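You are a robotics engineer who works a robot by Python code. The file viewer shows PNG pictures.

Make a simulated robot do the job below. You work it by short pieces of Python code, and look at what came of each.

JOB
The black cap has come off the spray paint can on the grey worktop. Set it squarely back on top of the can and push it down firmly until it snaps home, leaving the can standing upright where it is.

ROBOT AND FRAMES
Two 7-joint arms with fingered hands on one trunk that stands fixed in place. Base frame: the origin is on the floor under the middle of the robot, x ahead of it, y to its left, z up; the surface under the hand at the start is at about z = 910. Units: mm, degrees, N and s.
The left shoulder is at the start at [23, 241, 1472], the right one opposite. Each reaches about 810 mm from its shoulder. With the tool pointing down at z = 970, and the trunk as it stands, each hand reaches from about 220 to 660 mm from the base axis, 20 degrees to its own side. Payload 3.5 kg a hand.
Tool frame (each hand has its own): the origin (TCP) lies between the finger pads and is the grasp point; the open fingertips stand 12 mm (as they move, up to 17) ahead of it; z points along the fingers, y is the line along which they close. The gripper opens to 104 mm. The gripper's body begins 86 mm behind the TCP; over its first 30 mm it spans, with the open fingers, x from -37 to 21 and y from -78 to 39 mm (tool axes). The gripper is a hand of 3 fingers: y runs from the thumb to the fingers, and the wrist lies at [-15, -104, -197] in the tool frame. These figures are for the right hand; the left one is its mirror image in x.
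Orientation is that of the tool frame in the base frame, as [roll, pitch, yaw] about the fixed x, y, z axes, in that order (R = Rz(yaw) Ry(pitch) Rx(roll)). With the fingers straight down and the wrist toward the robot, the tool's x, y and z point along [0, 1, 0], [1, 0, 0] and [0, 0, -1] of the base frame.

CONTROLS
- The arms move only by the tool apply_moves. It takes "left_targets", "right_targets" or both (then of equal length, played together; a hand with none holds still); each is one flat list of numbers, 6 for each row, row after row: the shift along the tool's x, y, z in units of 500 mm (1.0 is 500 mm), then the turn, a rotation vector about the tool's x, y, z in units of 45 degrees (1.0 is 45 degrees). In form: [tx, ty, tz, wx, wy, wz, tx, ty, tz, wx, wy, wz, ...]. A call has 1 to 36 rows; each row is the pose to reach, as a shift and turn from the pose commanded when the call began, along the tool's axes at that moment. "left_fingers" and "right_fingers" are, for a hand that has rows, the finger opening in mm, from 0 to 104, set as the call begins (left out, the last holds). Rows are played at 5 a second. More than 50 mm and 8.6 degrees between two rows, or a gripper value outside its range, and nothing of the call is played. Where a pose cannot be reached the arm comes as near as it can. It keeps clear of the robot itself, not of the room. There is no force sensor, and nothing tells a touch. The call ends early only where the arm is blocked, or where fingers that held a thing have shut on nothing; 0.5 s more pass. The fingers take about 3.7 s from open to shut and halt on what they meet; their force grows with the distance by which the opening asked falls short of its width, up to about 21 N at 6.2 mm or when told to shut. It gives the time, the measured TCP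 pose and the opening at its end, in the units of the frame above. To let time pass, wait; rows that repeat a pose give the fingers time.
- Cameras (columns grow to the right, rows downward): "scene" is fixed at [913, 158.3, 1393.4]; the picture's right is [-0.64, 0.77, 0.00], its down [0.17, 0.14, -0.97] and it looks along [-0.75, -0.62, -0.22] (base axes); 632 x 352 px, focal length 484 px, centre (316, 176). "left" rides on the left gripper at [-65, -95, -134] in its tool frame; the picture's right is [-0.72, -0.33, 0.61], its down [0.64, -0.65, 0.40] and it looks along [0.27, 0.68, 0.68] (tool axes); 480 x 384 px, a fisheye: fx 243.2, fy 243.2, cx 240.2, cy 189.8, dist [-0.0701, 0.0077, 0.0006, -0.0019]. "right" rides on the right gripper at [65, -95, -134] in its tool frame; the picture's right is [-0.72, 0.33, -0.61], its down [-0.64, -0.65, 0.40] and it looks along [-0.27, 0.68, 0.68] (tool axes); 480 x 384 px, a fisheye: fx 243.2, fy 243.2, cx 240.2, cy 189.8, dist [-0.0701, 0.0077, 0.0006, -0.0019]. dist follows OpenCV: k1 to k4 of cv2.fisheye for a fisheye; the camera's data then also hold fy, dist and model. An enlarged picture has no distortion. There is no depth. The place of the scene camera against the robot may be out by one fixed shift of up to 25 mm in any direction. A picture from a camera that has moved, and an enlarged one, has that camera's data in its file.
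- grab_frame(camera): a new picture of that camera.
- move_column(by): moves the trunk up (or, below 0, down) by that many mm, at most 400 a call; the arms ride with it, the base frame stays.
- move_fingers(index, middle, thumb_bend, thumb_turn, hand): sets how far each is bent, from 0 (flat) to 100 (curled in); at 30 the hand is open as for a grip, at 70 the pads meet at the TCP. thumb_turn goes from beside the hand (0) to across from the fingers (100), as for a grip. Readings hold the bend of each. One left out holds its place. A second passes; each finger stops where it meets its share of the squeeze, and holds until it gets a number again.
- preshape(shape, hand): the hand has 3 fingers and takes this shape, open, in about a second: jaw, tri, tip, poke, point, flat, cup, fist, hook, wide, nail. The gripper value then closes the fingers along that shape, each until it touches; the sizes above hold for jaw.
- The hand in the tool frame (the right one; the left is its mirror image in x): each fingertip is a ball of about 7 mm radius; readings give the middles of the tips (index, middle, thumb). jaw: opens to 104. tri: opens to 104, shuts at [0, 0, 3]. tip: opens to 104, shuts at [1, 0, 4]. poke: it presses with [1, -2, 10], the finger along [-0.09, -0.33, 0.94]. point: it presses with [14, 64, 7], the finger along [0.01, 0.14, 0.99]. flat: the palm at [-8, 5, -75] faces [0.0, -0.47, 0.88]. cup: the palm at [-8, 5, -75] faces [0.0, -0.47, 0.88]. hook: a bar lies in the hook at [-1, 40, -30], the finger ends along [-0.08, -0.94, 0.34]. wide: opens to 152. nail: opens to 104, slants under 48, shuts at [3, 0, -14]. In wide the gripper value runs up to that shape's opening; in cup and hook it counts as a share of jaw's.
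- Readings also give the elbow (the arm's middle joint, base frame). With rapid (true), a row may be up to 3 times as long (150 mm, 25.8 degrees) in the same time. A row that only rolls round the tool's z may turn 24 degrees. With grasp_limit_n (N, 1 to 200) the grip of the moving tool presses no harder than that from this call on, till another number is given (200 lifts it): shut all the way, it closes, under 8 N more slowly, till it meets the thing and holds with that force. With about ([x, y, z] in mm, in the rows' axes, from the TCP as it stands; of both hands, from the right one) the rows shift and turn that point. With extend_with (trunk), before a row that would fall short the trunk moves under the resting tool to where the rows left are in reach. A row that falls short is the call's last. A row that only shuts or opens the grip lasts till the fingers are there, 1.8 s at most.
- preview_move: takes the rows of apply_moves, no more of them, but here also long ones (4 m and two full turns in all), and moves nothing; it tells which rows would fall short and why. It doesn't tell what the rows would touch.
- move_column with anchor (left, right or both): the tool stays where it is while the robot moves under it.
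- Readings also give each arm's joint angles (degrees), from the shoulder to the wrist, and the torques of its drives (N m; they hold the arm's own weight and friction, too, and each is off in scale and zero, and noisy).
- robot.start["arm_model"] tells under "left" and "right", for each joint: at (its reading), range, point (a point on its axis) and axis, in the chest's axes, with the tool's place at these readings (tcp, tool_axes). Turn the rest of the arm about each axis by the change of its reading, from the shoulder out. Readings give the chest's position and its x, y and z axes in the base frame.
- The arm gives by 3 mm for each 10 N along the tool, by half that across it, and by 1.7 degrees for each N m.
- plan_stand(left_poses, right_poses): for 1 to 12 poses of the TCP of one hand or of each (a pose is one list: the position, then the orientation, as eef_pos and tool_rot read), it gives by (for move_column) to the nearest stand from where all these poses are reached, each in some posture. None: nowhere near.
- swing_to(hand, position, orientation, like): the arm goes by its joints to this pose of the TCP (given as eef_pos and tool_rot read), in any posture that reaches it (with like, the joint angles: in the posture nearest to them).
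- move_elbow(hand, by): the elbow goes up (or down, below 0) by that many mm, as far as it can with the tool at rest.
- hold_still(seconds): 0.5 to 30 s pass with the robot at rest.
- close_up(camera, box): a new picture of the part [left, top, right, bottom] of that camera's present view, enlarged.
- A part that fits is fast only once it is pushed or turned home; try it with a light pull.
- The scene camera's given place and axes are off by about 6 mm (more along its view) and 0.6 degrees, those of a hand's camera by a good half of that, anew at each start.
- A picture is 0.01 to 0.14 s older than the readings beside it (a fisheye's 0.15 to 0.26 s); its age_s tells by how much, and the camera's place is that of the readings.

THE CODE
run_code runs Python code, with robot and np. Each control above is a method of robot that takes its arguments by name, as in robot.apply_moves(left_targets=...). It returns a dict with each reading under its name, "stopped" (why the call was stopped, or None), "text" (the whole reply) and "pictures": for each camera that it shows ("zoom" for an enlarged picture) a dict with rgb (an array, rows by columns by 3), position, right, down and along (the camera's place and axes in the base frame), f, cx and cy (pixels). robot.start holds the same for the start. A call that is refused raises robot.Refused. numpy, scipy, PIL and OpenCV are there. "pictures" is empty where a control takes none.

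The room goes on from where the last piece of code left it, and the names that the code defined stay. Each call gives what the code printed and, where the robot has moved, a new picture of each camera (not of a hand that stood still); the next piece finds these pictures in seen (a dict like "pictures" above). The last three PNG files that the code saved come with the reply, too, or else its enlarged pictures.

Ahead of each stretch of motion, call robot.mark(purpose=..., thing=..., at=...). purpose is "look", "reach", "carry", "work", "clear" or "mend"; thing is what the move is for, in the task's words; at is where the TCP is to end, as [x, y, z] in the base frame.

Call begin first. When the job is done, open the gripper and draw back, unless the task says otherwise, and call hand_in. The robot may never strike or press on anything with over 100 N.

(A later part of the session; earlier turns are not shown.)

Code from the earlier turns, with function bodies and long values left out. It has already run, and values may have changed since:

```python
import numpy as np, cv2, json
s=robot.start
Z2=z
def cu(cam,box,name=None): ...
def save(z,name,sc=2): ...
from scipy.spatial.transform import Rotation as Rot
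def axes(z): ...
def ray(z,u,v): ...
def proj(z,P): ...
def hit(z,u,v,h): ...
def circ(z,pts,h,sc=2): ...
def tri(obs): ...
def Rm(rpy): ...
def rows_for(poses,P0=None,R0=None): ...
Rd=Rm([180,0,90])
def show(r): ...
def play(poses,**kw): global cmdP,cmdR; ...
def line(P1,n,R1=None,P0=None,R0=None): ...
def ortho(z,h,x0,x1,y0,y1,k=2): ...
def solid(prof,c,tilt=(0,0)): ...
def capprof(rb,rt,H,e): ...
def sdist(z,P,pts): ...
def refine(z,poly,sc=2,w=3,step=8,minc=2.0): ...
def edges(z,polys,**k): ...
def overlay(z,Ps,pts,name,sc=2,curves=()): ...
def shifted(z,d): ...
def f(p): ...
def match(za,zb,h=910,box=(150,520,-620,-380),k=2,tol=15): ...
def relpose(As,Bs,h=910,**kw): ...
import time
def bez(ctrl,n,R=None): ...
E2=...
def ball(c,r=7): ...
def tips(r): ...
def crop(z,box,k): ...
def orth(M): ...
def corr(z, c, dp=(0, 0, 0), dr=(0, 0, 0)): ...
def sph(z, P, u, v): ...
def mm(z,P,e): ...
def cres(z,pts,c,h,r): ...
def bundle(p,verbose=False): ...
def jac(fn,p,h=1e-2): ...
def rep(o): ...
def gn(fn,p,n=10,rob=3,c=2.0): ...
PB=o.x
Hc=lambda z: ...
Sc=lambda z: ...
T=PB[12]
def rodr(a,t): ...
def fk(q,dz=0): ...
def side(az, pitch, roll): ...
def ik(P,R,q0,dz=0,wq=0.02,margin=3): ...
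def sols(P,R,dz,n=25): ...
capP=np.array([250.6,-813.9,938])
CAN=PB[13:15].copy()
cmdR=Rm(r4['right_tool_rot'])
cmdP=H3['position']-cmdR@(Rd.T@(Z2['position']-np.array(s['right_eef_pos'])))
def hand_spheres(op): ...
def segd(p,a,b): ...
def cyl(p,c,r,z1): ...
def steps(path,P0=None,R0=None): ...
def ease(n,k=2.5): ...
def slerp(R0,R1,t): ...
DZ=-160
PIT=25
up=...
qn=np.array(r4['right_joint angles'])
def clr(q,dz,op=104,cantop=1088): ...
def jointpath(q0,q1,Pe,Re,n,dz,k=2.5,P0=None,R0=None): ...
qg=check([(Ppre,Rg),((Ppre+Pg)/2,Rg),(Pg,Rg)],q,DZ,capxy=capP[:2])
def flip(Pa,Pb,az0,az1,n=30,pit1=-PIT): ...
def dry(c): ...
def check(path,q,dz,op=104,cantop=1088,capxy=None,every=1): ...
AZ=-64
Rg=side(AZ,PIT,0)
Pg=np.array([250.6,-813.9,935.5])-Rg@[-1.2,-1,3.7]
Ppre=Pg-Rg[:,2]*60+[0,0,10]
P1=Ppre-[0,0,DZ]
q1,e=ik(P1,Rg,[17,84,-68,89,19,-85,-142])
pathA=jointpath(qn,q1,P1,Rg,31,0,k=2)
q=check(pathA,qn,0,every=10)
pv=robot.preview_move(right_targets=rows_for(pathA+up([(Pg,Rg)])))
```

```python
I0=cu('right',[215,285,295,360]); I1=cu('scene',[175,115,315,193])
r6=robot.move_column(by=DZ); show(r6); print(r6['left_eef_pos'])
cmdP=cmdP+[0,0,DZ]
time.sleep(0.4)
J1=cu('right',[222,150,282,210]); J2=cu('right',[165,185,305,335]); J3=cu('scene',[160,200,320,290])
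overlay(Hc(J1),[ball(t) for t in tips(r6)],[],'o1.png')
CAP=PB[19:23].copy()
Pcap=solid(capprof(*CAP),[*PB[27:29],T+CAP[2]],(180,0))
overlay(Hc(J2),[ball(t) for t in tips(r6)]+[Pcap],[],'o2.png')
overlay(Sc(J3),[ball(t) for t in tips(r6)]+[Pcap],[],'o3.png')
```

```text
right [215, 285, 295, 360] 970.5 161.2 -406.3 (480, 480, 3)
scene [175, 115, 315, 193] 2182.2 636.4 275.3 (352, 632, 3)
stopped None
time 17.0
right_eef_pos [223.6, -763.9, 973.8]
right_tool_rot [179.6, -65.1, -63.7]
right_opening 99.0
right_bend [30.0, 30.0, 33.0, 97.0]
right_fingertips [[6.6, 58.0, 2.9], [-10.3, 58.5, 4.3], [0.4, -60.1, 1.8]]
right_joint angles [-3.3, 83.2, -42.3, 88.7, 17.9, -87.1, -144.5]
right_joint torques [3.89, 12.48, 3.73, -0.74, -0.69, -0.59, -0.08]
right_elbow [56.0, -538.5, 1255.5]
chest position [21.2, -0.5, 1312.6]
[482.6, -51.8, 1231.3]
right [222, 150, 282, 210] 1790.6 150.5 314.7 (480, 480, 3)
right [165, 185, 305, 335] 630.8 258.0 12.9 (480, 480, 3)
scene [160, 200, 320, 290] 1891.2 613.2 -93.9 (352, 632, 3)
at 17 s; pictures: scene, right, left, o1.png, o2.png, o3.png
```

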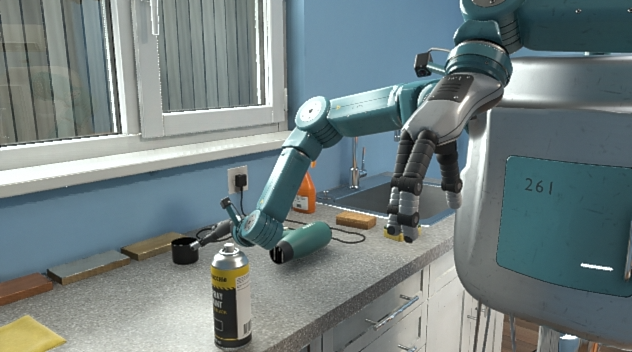

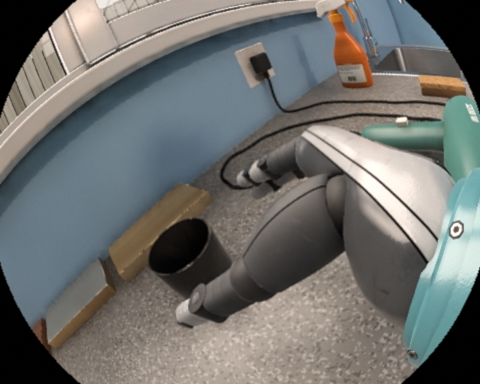

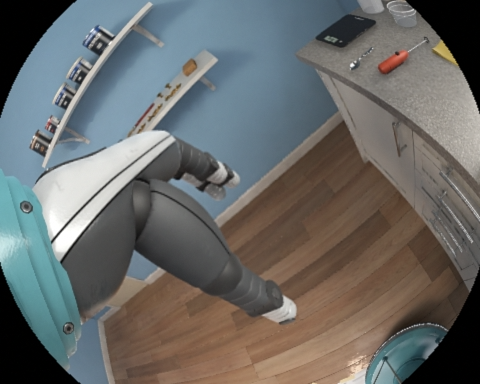

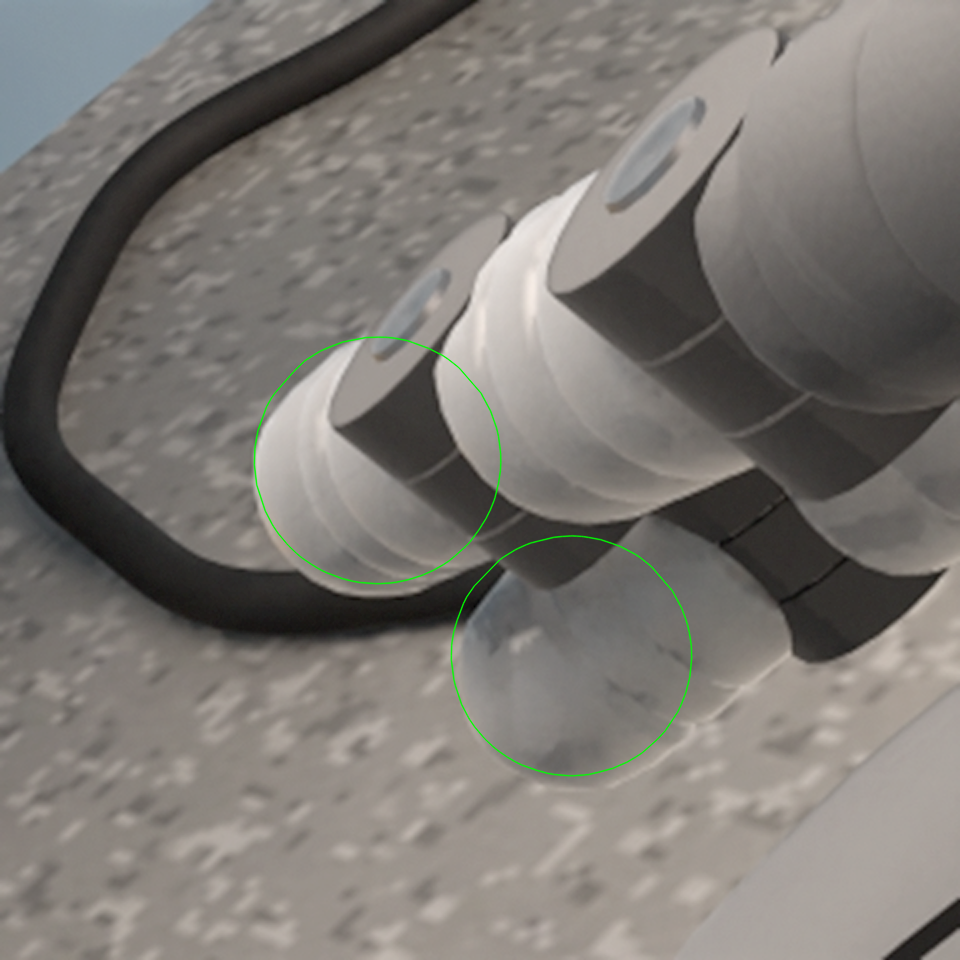

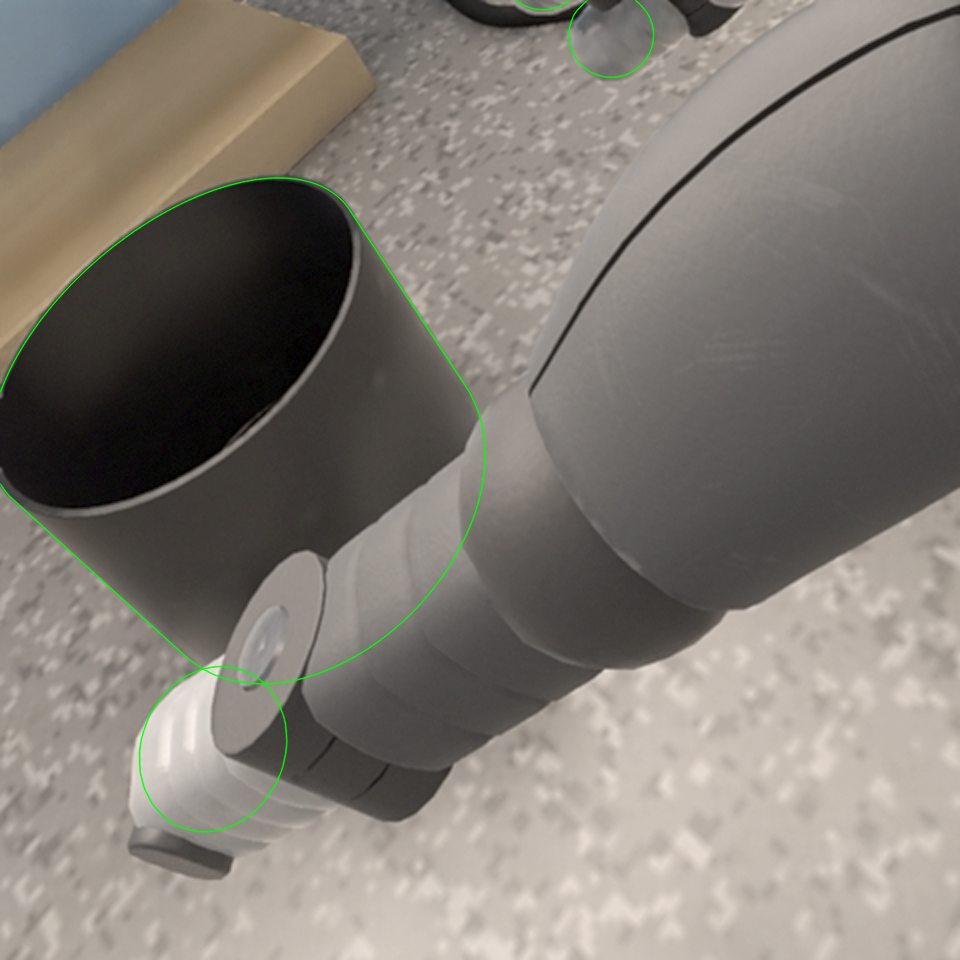

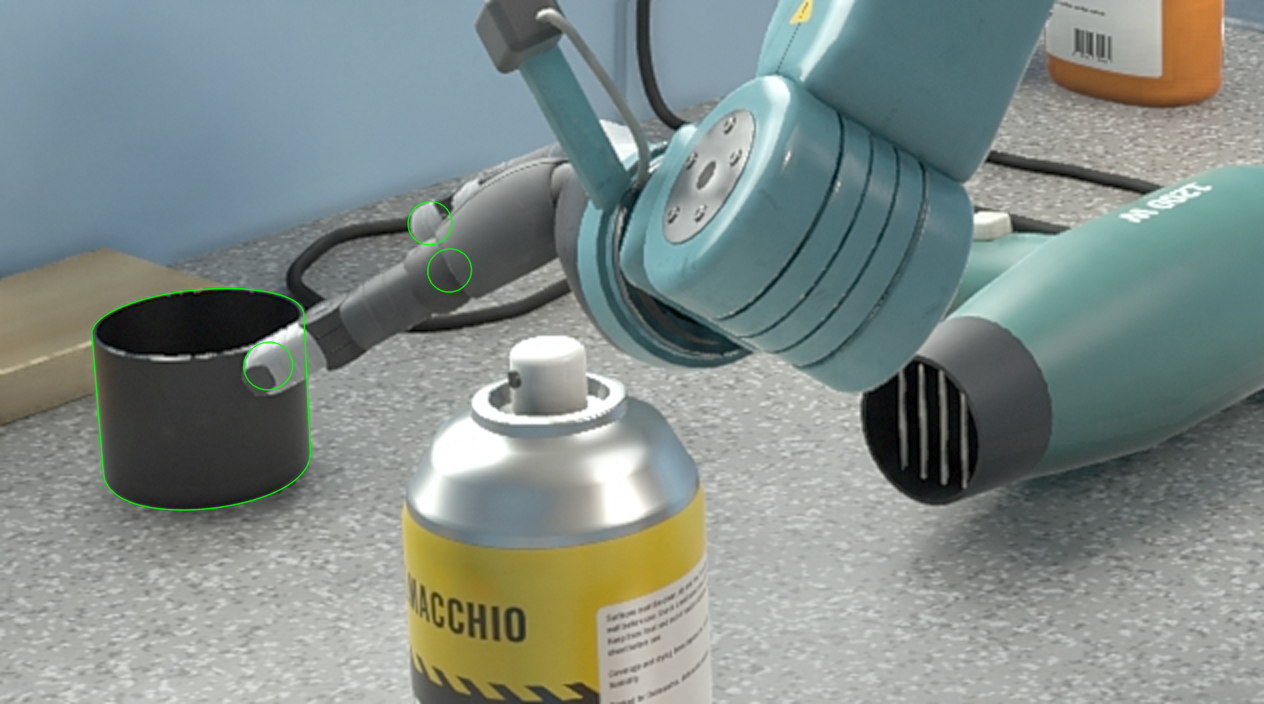

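```python
def line(P1,n,R1=None,P0=None,R0=None):
    P0=cmdP if P0 is None else np.array(P0,float); R0=cmdR if R0 is None else R0; R1=R0 if R1 is None else R1
    u=np.arange(1,n+1)/n
    return [(P0+(np.array(P1,float)-P0)*t,slerp(R0,R1,t)) for t in 3*u*u-2*u**3]
cmdP=(cmdP+np.array(r6['right_eef_pos']))/2
robot.mark(purpose='mend',thing='black cap',at=[float(x) for x in Pg.round(0)])
r7=play(line(Pg+[0,0,0.7],5,Rg),right_fingers=82)
time.sleep(0.4)
L1=cu('right',[160,150,320,310]); L2=cu('scene',[150,215,250,271])
overlay(Hc(L1),[ball(t) for t in tips(r7)]+[Pcap],[],'o1.png')
overlay(Sc(L2),[ball(t) for t in tips(r7)]+[Pcap],[],'o2.png')
print('tips from cap base: up, right, forward\n',((tips(r7)-[*PB[27:29],T])@side(AZ,0,0)).round(1))
```

```text
cmd [ 248.45351536 -811.78022632  938.85125691]
stopped None
time 18.5
right_eef_pos [249.7, -813.6, 938.0]
right_tool_rot [179.4, -65.1, -63.5]
right_opening 84.3
right_bend [38.0, 38.0, 37.0, 98.0]
right_fingertips [[5.9, 48.5, 4.3], [-10.8, 48.9, 4.7], [-0.5, -48.9, 2.5]]
right_joint angles [7.5, 69.9, -41.7, 64.4, 9.1, -76.0, -156.4]
right_joint torques [3.76, 13.81, 3.4, -0.28, -0.61, -0.55, 0.0]
right_elbow [73.3, -516.4, 1193.6]
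chest position [20.6, -0.3, 1312.5]
right [160, 150, 320, 310] 621.4 240.5 113.4 (480, 480, 3)
scene [150, 215, 250, 271] 3039.5 1045.1 -245.1 (352, 632, 3)
tips from cap base: up, right, forward
 [[ 31.2  49.1   5.7]
 [ 15.9  49.6  -1. ]
 [ 25.8 -48.2   1.4]]
at 18 s; pictures: scene, right, o1.png, o2.png
```

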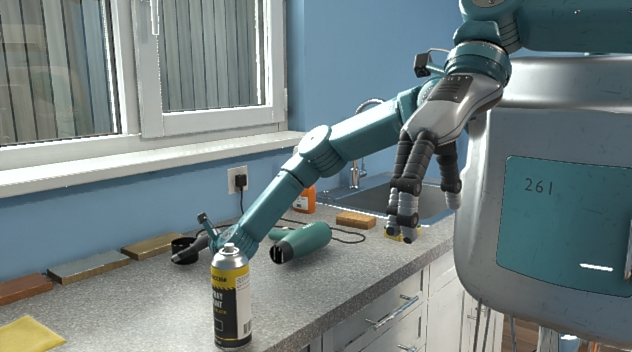

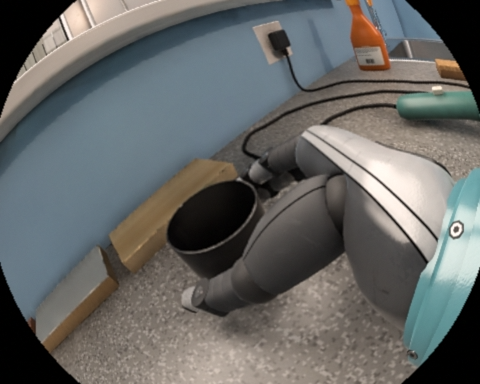

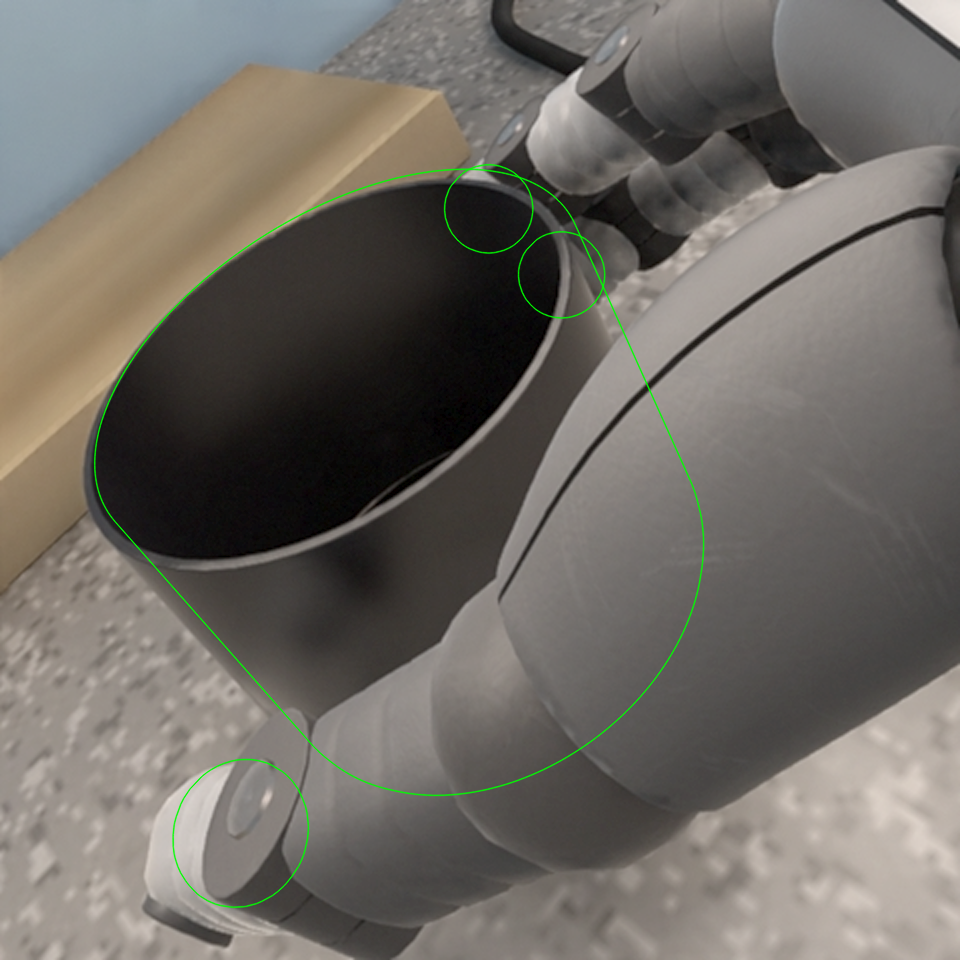

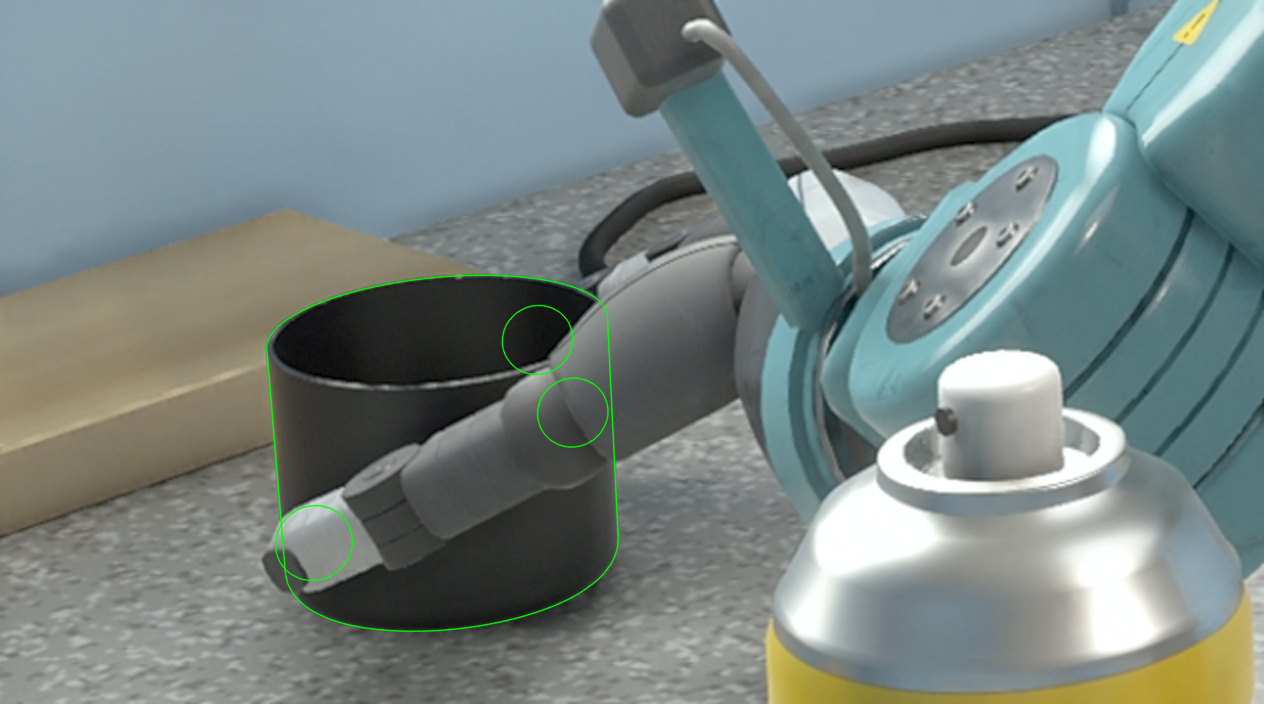

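```python
L3=cu('right',[160,150,320,310]); print(np.abs(L3['rgb'].astype(float)-L1['rgb']).mean(),L1['position'],L3['position'])
CAMT=Rd.T@(Z2['position']-np.array(s['right_eef_pos'])); CAMR=Rd.T@orth(axes(Z2)); print(CAMT)
def toolpose(z):
    R=orth(axes(z))@CAMR.T; return z['position']-R@CAMT,R
polyL=[[(280,712),(200,622),(110,535)],[(92,505),(84,465),(95,410),(140,338),(210,272),(290,222),(370,190),(440,178),(490,180),(530,195)],[(575,258),(590,295),(607,332)]]
eL=edges(L3,polyL,w=4)
def fitcap(obs,c0,flipd=False,fix_tilt=False):
    def P_(q):
        pr=capprof(*CAP); 
        if flipd: pr=[(r,CAP[2]-h) for r,h in pr]
        return solid(pr,q[:3],q[3:5])
    fn=lambda q:np.concatenate([mm(z,P_(q),e)/.2 for z,e in obs]+[q[3:5]/(.01 if fix_tilt else 20)])
    o=gn(fn,np.r_[c0,0,0],n=8); sd=np.sqrt(np.diag(np.linalg.inv(o.jac.T@o.jac)))
    print('cap',o.x.round(2),'sd',sd.round(2),'rms',(np.sqrt((o.fun**2).mean())*.2).round(2)); return o.x,P_(o.x)
c,Pm=fitcap([(Hc(L3),eL)],[*PB[27:29],T],True,True)
overlay(Hc(L3),[Pm],eL,'o1.png')
Pt,Rt=toolpose(L3); print(Pt)
print(((Pt+np.array(r7['right_fingertips'])@Rt.T-c[:3])@side(AZ,0,0)).round(1))
print(robot.preview_move(right_targets=[0]*6)['text'],tips(r7))
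```

```text
right [160, 150, 320, 310] 621.4 240.5 113.4 (480, 480, 3)
3.321222511574074 [ 295.1 -686.4 1053. ] [ 295.1 -686.4 1053. ]
[  64.5  -94.9 -134.8]
cap [ 252.31 -814.48  910.08    0.      0.  ] sd [0.07 0.22 0.11 0.01 0.01] rms 0.31
[ 251.04243893 -813.65331136  938.09644888]
[[ 31.8  49.3   5.1]
 [ 16.5  49.7  -1.6]
 [ 26.3 -48.1   0.7]]
every row is in reach
right fingertips at the last pose, as now bent (base frame): [[209.0, -838.0, 942.0], [205.0, -832.0, 927.0], [294.0, -792.0, 937.0]] [[ 208.90082544 -840.5606569   941.75504127]
 [ 205.56195716 -834.76972494  926.44076474]
 [ 294.56152201 -794.05032606  936.27834626]]
at 18 s; pictures: scene, o1.png
```

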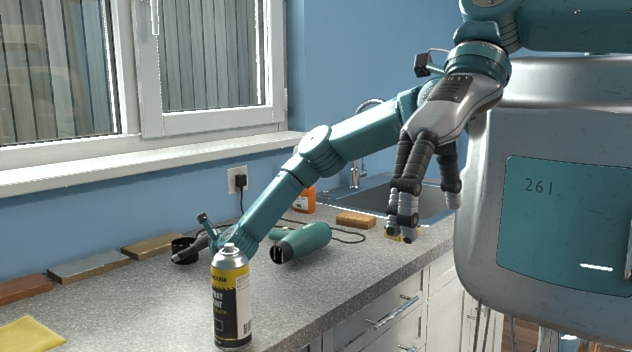

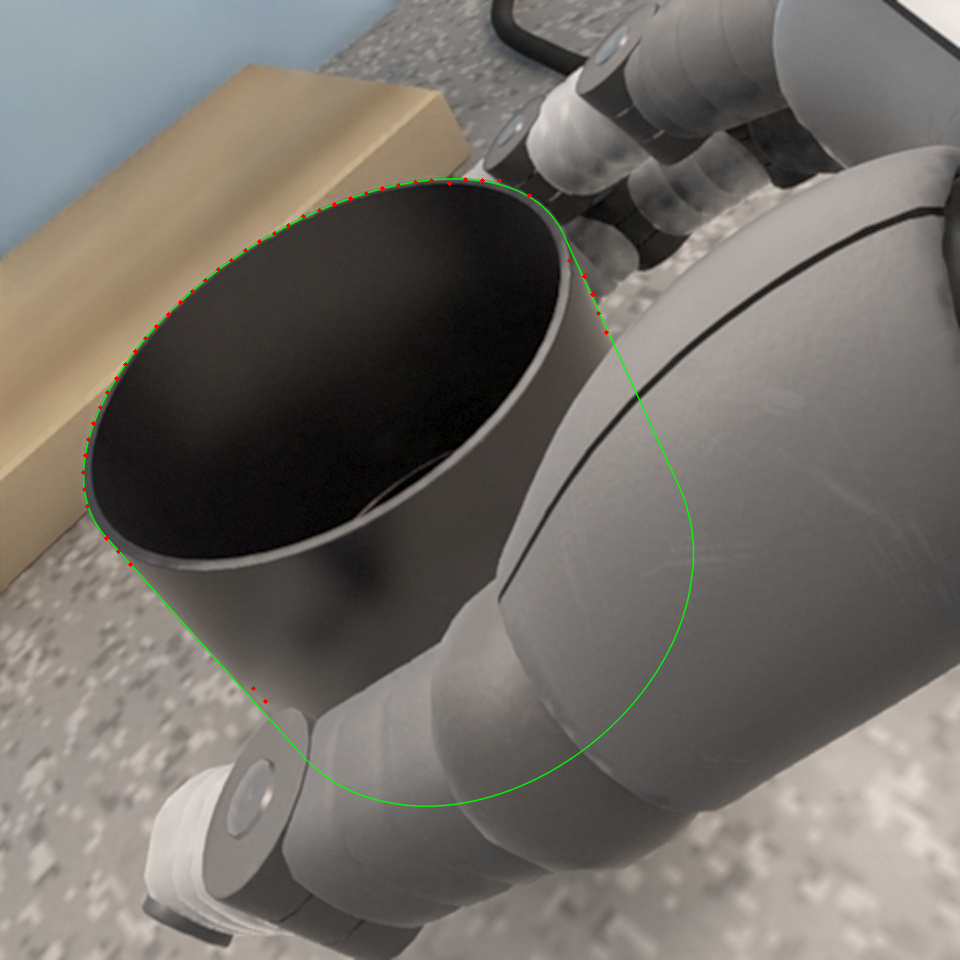

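```python
r8=play([(cmdP,cmdR)],right_fingers=0,grasp_limit_n=4)
time.sleep(0.3)
M1=cu('right',[160,150,320,310]); M2=cu('scene',[150,215,250,271])
overlay(Hc(M1),[Pm]+[ball(t) for t in tips(r8)],[],'o1.png'); overlay(Sc(M2),[Pcap],[],'o2.png')
print(robot.preview_move(right_targets=[0]*6)['text'],tips(r8))
```

```text
cmd [ 248.45351536 -811.78022632  938.85125691]
stopped None
time 20.2
right_eef_pos [249.7, -813.8, 938.2]
right_tool_rot [179.4, -65.1, -63.5]
right_opening 62.0
right_bend [49.0, 48.0, 44.0, 99.0]
right_fingertips [[5.6, 34.9, 4.1], [-10.6, 35.5, 4.5], [0.1, -42.0, 3.0]]
right_joint angles [7.5, 70.0, -41.7, 64.4, 9.1, -76.0, -156.4]
right_joint torques [4.21, 12.97, 3.85, -0.25, -0.66, -0.54, -0.05]
right_elbow [73.3, -516.4, 1193.6]
chest position [20.6, -0.3, 1312.5]
right [160, 150, 320, 310] 621.4 240.5 113.4 (480, 480, 3)
scene [150, 215, 250, 271] 3039.5 1045.1 -245.1 (352, 632, 3)
every row is in reach
right fingertips at the last pose, as now bent (base frame): [[220.0, -832.0, 942.0], [216.0, -826.0, 927.0], [288.0, -795.0, 937.0]] [[ 220.99347923 -834.53199064  941.70716826]
 [ 217.56871889 -829.01699298  926.84729554]
 [ 288.66795306 -797.90453535  936.84248838]]
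at 20 s; pictures: scene, right, o1.png, o2.png
```

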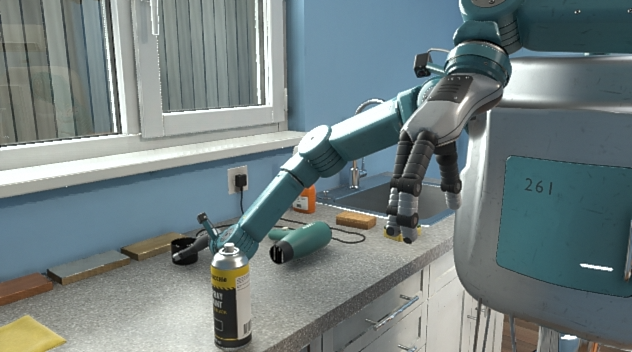

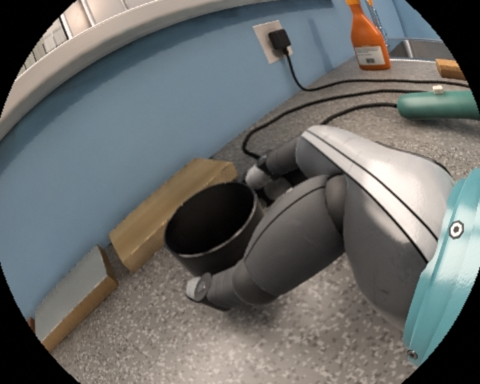

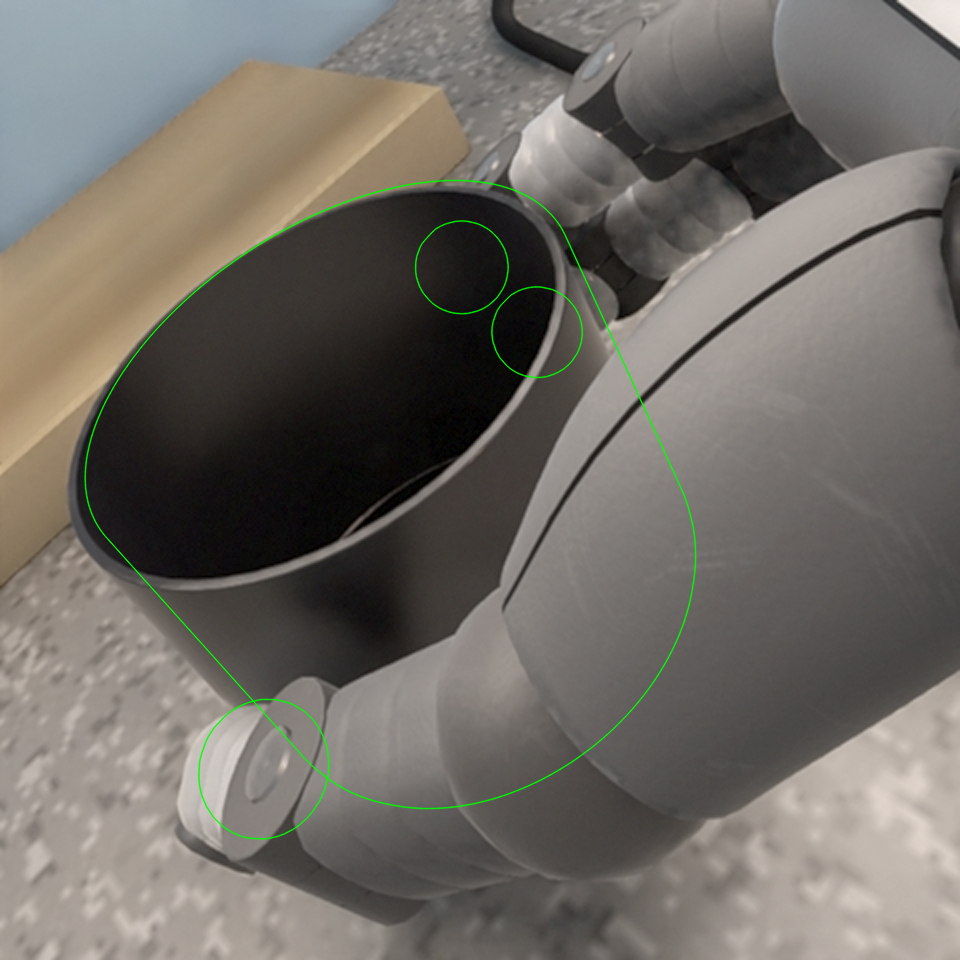

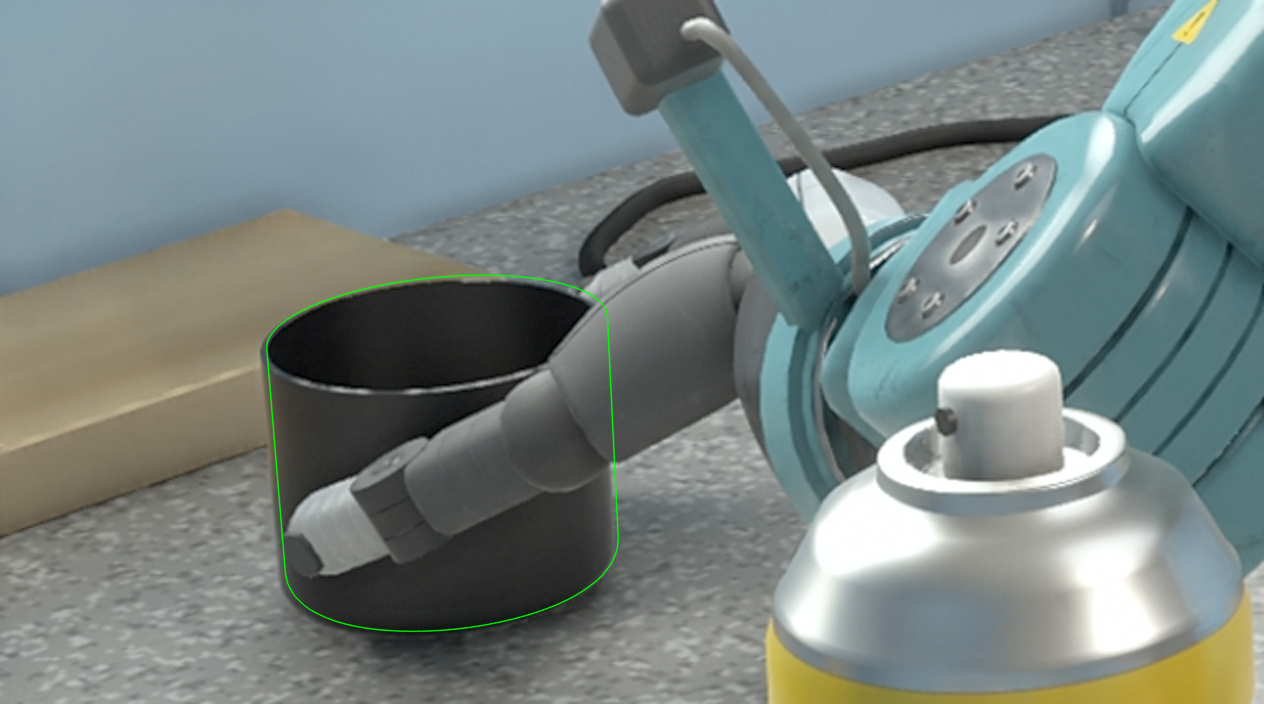

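```python
robot.mark(purpose='carry',thing='black cap',at=[414,-441,1080])
r9=play(line(cmdP+[0,0,25],5))
time.sleep(0.4)
N1=cu('right',[160,150,320,310]); N2=cu('scene',[150,205,250,261])
polyM=[[(235,697),(170,630),(105,565)],[(78,530),(68,485),(78,425),(125,352),(200,280),(290,222),(370,192),(440,183),(490,187),(530,206)],[(570,275),(588,312),(603,348)]]
eM=edges(M1,polyM,w=4); c,Pm=fitcap([(Hc(M1),eM)],c[:3],True)
Pt,Rt=toolpose(M1); PmT=(Pm-Pt)@Rt; Pt2,Rt2=toolpose(N1)
overlay(Hc(N1),[Pt2+PmT@Rt2.T],[],'o1.png'); overlay(Sc(N2),[Pt2+PmT@Rt2.T],[],'o2.png')
```

```text
cmd [ 248.45351536 -811.78022632  963.85125691]
stopped None
time 21.7
right_eef_pos [250.5, -810.4, 963.8]
right_tool_rot [179.4, -65.1, -63.5]
right_opening 61.9
right_bend [49.0, 49.0, 44.0, 99.0]
right_fingertips [[6.3, 34.3, 4.5], [-10.9, 35.6, 4.1], [0.1, -42.0, 3.0]]
right_joint angles [5.0, 75.3, -40.9, 71.0, 12.8, -78.4, -155.8]
right_joint torques [3.42, 12.84, 3.89, -0.81, -0.74, -0.48, -0.02]
right_elbow [64.0, -528.7, 1215.7]
chest position [20.6, -0.3, 1312.5]
right [160, 150, 320, 310] 621.4 240.5 113.4 (480, 480, 3)
scene [150, 205, 250, 261] 3039.5 1045.1 -182.3 (352, 632, 3)
cap [ 254.92 -812.69  911.39   -0.21   -0.31] sd [0.14 0.28 0.15 0.36 0.2 ] rms 0.37
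at 22 s; pictures: scene, right, o1.png, o2.png
```

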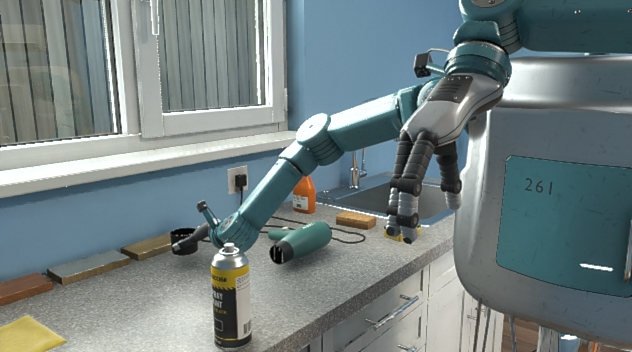

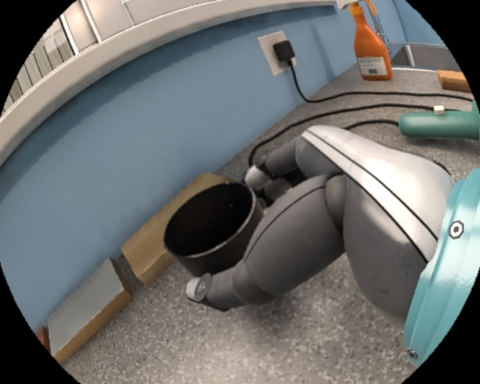

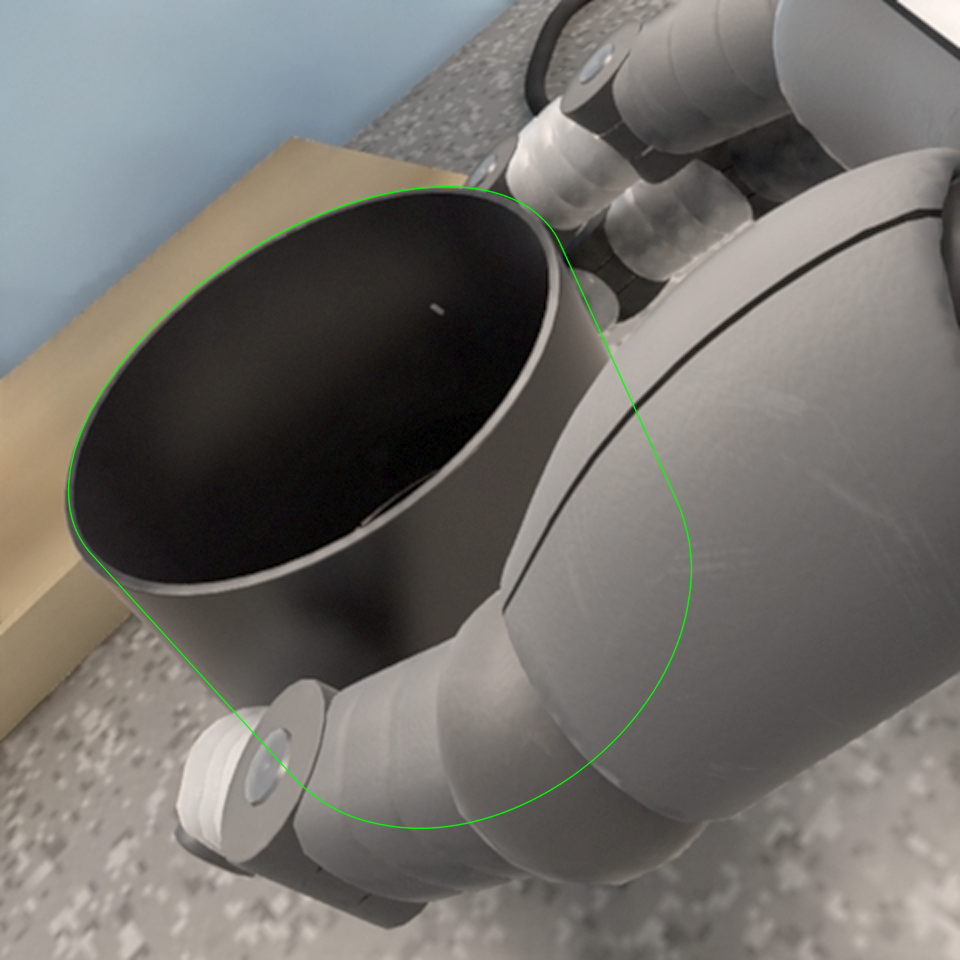

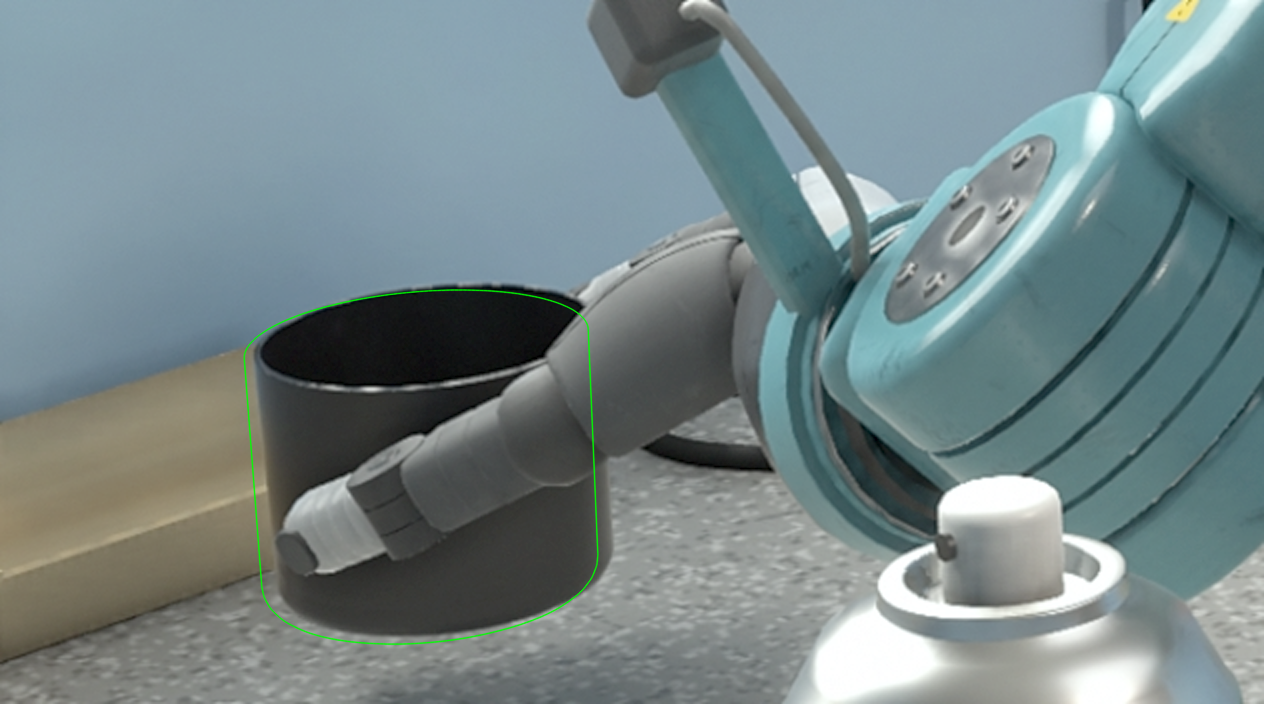

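```python
def cmd_offset(r):
    pv=robot.preview_move(right_targets=[0]*6); t=np.array(pv['right fingertips at the last pose, as now bent (base frame)'])
    return (t-(cmdP+np.array(r['right_fingertips'])@cmdR.T))
d=cmd_offset(r9); print(d.round(1))
eN=edges(N1,polyM,w=5); cN,Pn=fitcap([(Hc(N1),eN)],c[:3]+[0,0,25],True)
Pt,Rt=toolpose(N1); axT=Rt.T@Rot.from_rotvec(np.radians([cN[3],cN[4],0])).apply([0,0,1]); rimT=Rt.T@(cN[:3]-Pt)+axT*CAP[2]
print('rim in tool',rimT.round(1),'axis',axT.round(3),np.degrees(np.arctan2(axT[2],axT[0])))
AZ1=-45; Rp=side(AZ1,-PIT,180); print(Rp@axT)
Ph=np.r_[CAN,1102]-Rp@rimT; print(Ph)
from math import comb
ctrl=np.array([cmdP,cmdP+[0,0,120],[270,-700,1150],[Ph[0]-55,Ph[1]-70,1185],Ph]); pathB=[]
for t in ease(30,3):
    P=sum(comb(4,i)*t**i*(1-t)**(4-i)*ctrl[i] for i in range(5)); u=np.clip(t/.97,0,1)
    pathB.append((P,side(AZ+(AZ1-AZ)*u,PIT-2*PIT*u,180*u)))
print(steps(pathB)); q=check(pathB,np.array(r9['right_joint angles']),DZ,op=62,every=2)
pv=robot.preview_move(right_targets=rows_for(pathB+[(Ph-[0,0,25],Rp),(Ph-[0,0,55],Rp)])); print(pv['text'])
```

```text
[[ 0.4  0.9 -0.7]
 [ 0.9  0.6 -0.2]
 [ 0.6  0.9 -0.7]]
cap [ 255.54 -810.96  935.74    1.63    0.07] sd [0.13 0.27 0.14 0.34 0.2 ] rms 0.33
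rim in tool [22.6 -3.9 -9.2] axis [ 0.917  0.015 -0.398] -23.46405752601681
[ 0.02986781 -0.00803431 -0.99952157]
[ 417.99712645 -440.62825488 1126.37125032]
(np.float64(20.723703766349026), np.float64(7.1788802129502765))
0 [ 248. -812.  970.] [   6.   74.  -41.   70.   13.  -78. -157.] e0.0 elb [  55. -525. 1215.] tab/can/dry [ 38. 135.  68.]
2 [ 249. -808.  997.] [   2.   81.  -39.   77.   21.  -77. -147.] e0.0 elb [  48. -535. 1249.] tab/can/dry [ 58. 136.  87.]
4 [ 252. -799. 1026.] [  -1.   91.  -40.   86.   30.  -73. -132.] e0.0 elb [  46. -542. 1297.] tab/can/dry [ 79. 138. 105.]
6 [ 256. -783. 1053.] [   1.  100.  -45.   94.   36.  -66. -116.] e0.0 elb [  44. -540. 1345.] tab/can/dry [ 96. 147. 109.]
8 [ 263. -761. 1076.] [   6.  107.  -51.  102.   37.  -60. -101.] e0.0 elb [  36. -534. 1382.] tab/can/dry [113. 160. 113.]
10 [ 271. -735. 1097.] [ 12. 113. -56. 110.  34. -55. -87.] e0.0 elb [  21. -528. 1407.] tab/can/dry [129. 174. 120.]
12 [ 283. -705. 1114.] [ 20. 116. -61. 118.  27. -51. -72.] e0.0 elb [   1. -522. 1419.] tab/can/dry [145. 180. 129.]
14 [ 296. -671. 1129.] [ 28. 117. -67. 125.  17. -49. -58.] e0.0 elb [ -19. -520. 1419.] tab/can/dry [159. 163. 142.]
16 [ 311. -636. 1140.] [ 37. 117. -74. 130.   5. -49. -44.] e0.0 elb [ -36. -521. 1408.] tab/can/dry [168. 133. 158.]
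18 [ 328. -599. 1148.] [ 44. 115. -81. 135.  -9. -50. -29.] e0.0 elb [ -44. -525. 1389.] tab/can/dry [176.  92. 181.]
20 [ 346. -562. 1153.] [ 49. 111. -89. 136. -26. -54. -13.] e2.4 elb [ -37. -531. 1367.] tab/can/dry [184.  53. 160.]
22 [ 364. -526. 1153.] [ 50. 105. -94. 136. -42. -60.   2.] e0.0 elb [ -16. -538. 1344.] tab/can/dry [180.  24. 140.]
24 [ 383. -493. 1149.] [ 49.  97. -98. 132. -56. -68.  15.] e0.0 elb [  15. -543. 1315.] tab/can/dry [140.  15. 130.]
26 [ 401. -464. 1140.] [  48.   88. -100.  125.  -69.  -77.   27.] e0.0 elb [  49. -540. 1282.] tab/can/dry [ 99.  12. 137.]
28 [ 415. -444. 1129.] [  46.   81. -100.  118.  -75.  -82.   34.] e0.0 elb [  75. -533. 1256.] tab/can/dry [ 71.  14. 154.]
29 [ 418. -441. 1126.] [  46.   80. -100.  118.  -75.  -82.   33.] e0.0 elb [  79. -532. 1252.] tab/can/dry [ 68.  11. 158.]
every row is in reach
right fingertips at the last pose, as now bent (base frame): [[447.0, -420.0, 1068.0], [442.0, -414.0, 1083.0], [391.0, -472.0, 1073.0]]
at 22 s; pictures: scene
```

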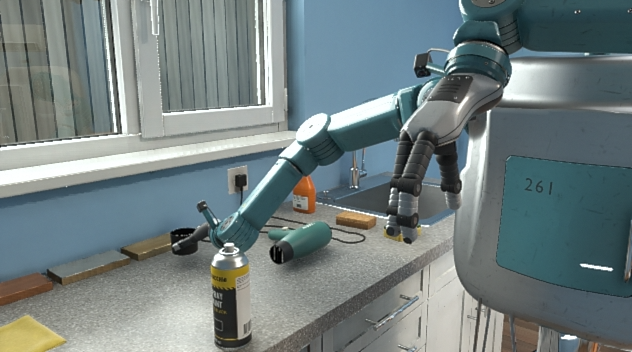

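```python
cmdP=cmdP+d.mean(0)
robot.mark(purpose='carry',thing='black cap',at=[418,-441,1082])
r10=play(pathB)
time.sleep(0.6)
O1=cu('right',[100,120,300,320]); O2=cu('scene',[165,200,305,290])
def capnow(z):
    Pt,Rt=toolpose(z); a=-(Rt@axT); return np.r_[Pt+Rt@rimT,np.degrees(-a[1]),np.degrees(a[0])]
cc=capnow(O1); print(cc.round(1)); Pm=solid(capprof(*CAP),cc[:3],cc[3:])
ZL=PB[15]; ring=solid([(PB[17],0)],[*CAN,ZL])
overlay(Hc(O1),[Pm],[],'o1.png',curves=[ring]); overlay(Sc(O2),[Pm],[],'o2.png',curves=[ring])
```

```text
cmd [ 417.99712645 -440.62825488 1126.37125032]
stopped None
time 28.1
right_eef_pos [418.2, -441.0, 1127.1]
right_tool_rot [0.4, 65.0, -44.7]
right_opening 61.9
right_bend [49.0, 49.0, 44.0, 99.0]
right_fingertips [[6.3, 34.3, 4.5], [-10.9, 35.6, 4.1], [0.1, -42.0, 3.0]]
right_joint angles [55.3, 81.3, -109.5, 120.4, -75.7, -85.0, 33.1]
right_joint torques [5.23, 6.13, 4.2, 2.8, -0.54, -0.58, -0.04]
right_elbow [89.8, -535.1, 1255.8]
chest position [20.6, -0.3, 1312.4]
right [100, 120, 300, 320] 443.6 351.2 154.3 (480, 480, 3)
scene [165, 200, 305, 290] 1891.2 632.8 -93.9 (352, 632, 3)
[ 416.  -444.9 1102.8   -0.5   -1.7]
at 28 s; pictures: scene, right, o1.png, o2.png
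```

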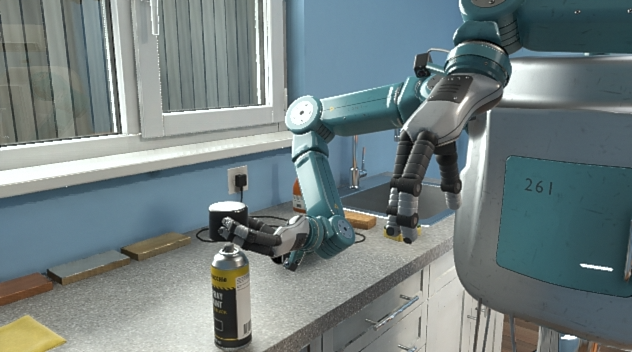

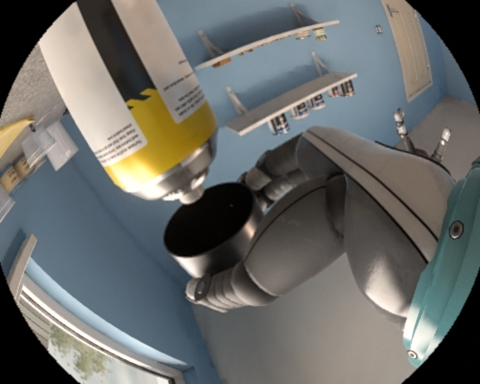

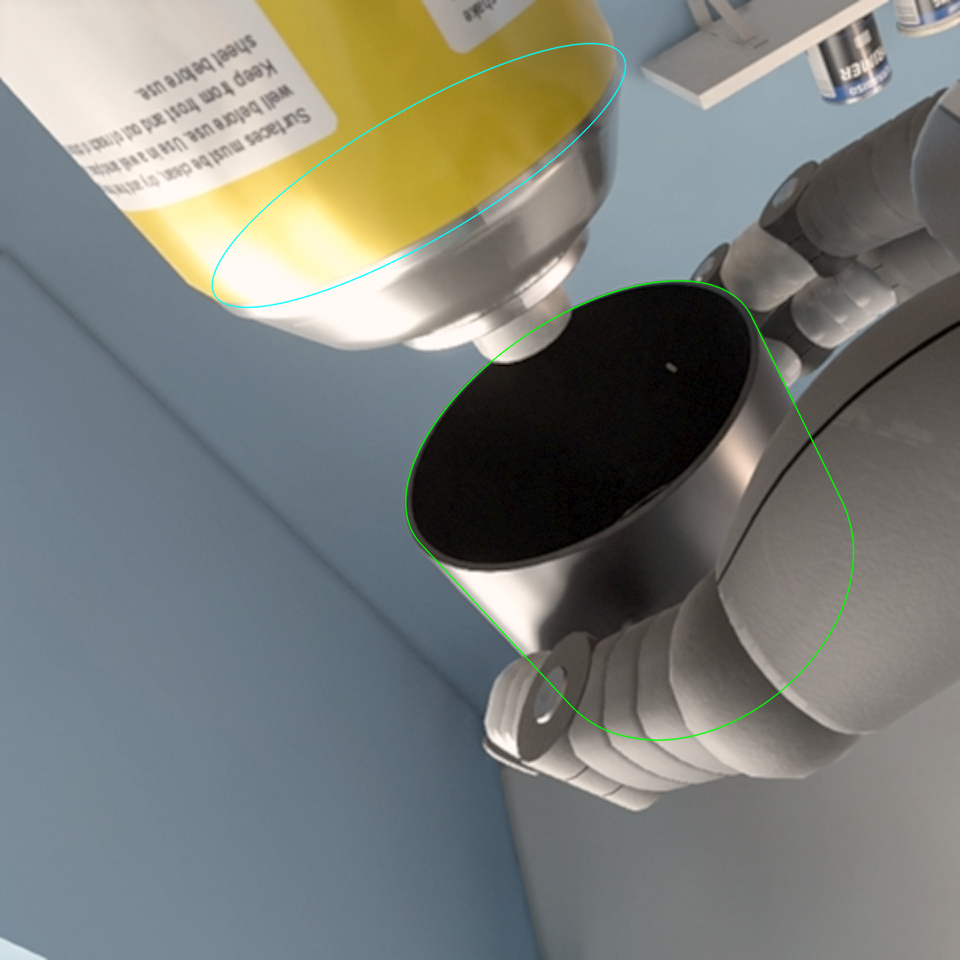

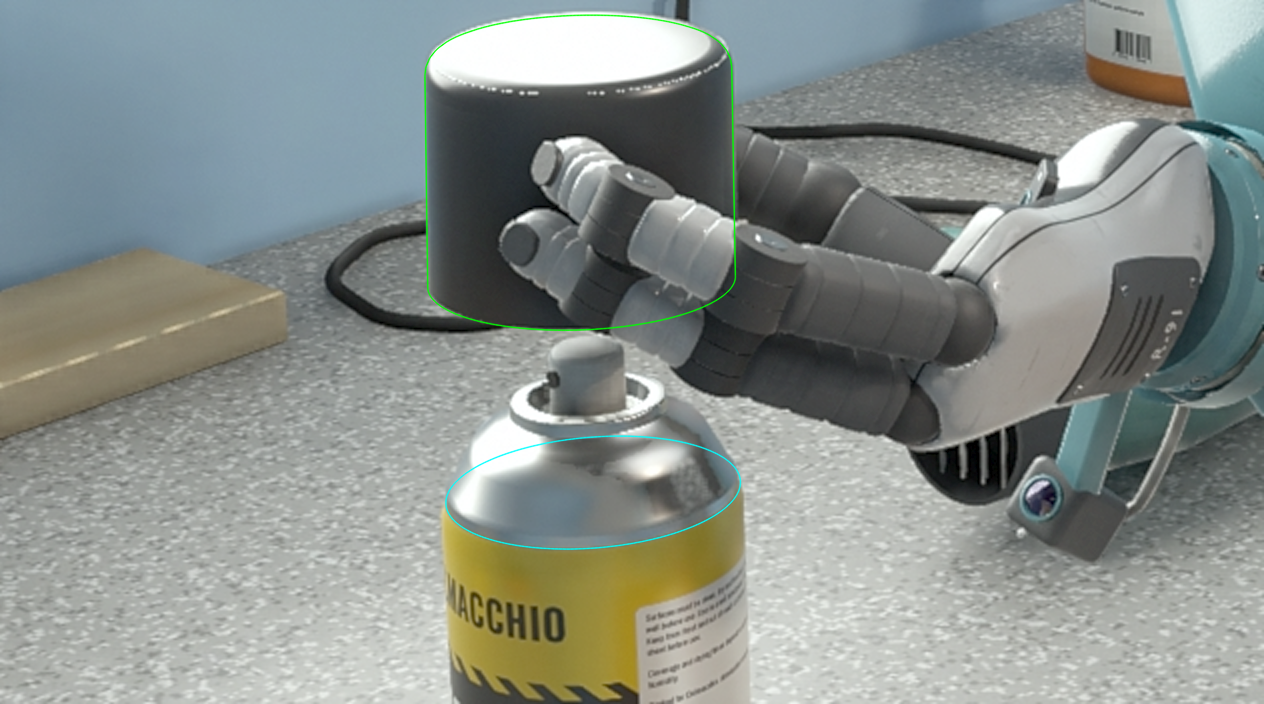

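```python
O3=cu('scene',[180,195,285,254]); O4=cu('right',[160,150,320,310]); O5=cu('right',[60,40,240,220])
def remap_poly(za,zb,polys): return [[((u/2-za['cx'])/za['f']*zb['f']*2+2*zb['cx'],(v/2-za['cy'])/za['f']*zb['f']*2+2*zb['cy']) for u,v in p] for p in polys]
eO3=edges(O3,remap_poly(O2,O3,[[(425,85),(426,150),(427,215)],[(428,240),(428,265),(429,288)],[(433,298),(445,309),(458,315)],[(510,327),(540,330),(570,329)],[(445,40),(490,22),(550,13),(600,12),(660,17)],[(695,24),(715,35),(730,50)],[(733,70),(734,100),(735,120)]]),w=4)
eO4=edges(O4,[polyM[0],polyM[1][:5],polyM[1][6:],polyM[2]],w=5)
eCan=edges(O1,[[(10,95),(90,178),(175,268)],[(601,8),(610,30),(616,50)]],w=4)
save(O5,'O5.png')
cS,Ps=fitcap([(Sc(O3),eO3)],cc[:3]); cH,Ph_=fitcap([(Hc(O4),eO4)],cc[:3])
overlay(Sc(O3),[Ps],eO3,'o1.png'); overlay(Hc(O4),[Ph_],eO4,'o2.png',curves=[solid([(CAP[0],0)],cH[:3],cH[3:])])
overlay(Hc(O5),[solid([(32.2,10),(32.2,140)],[*CAN,T])],[],'o3.png',curves=[ring])
```

```text
scene [180, 195, 285, 254] 2884.9 814.2 -113.4 (352, 632, 3)
right [160, 150, 320, 310] 621.4 240.5 113.4 (480, 480, 3)
right [60, 40, 240, 220] 371.9 480.0 408.9 (480, 480, 3)
cap [ 415.34 -445.19 1103.05   -0.97   -0.88] sd [0.78 1.02 0.37 0.23 0.16] rms 0.16
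cap [ 418.46 -444.63 1103.32   -0.24   -3.07] sd [0.3  0.1  0.14 0.22 0.48] rms 0.31
at 28 s; pictures: o1.png, o2.png, o3.png
```

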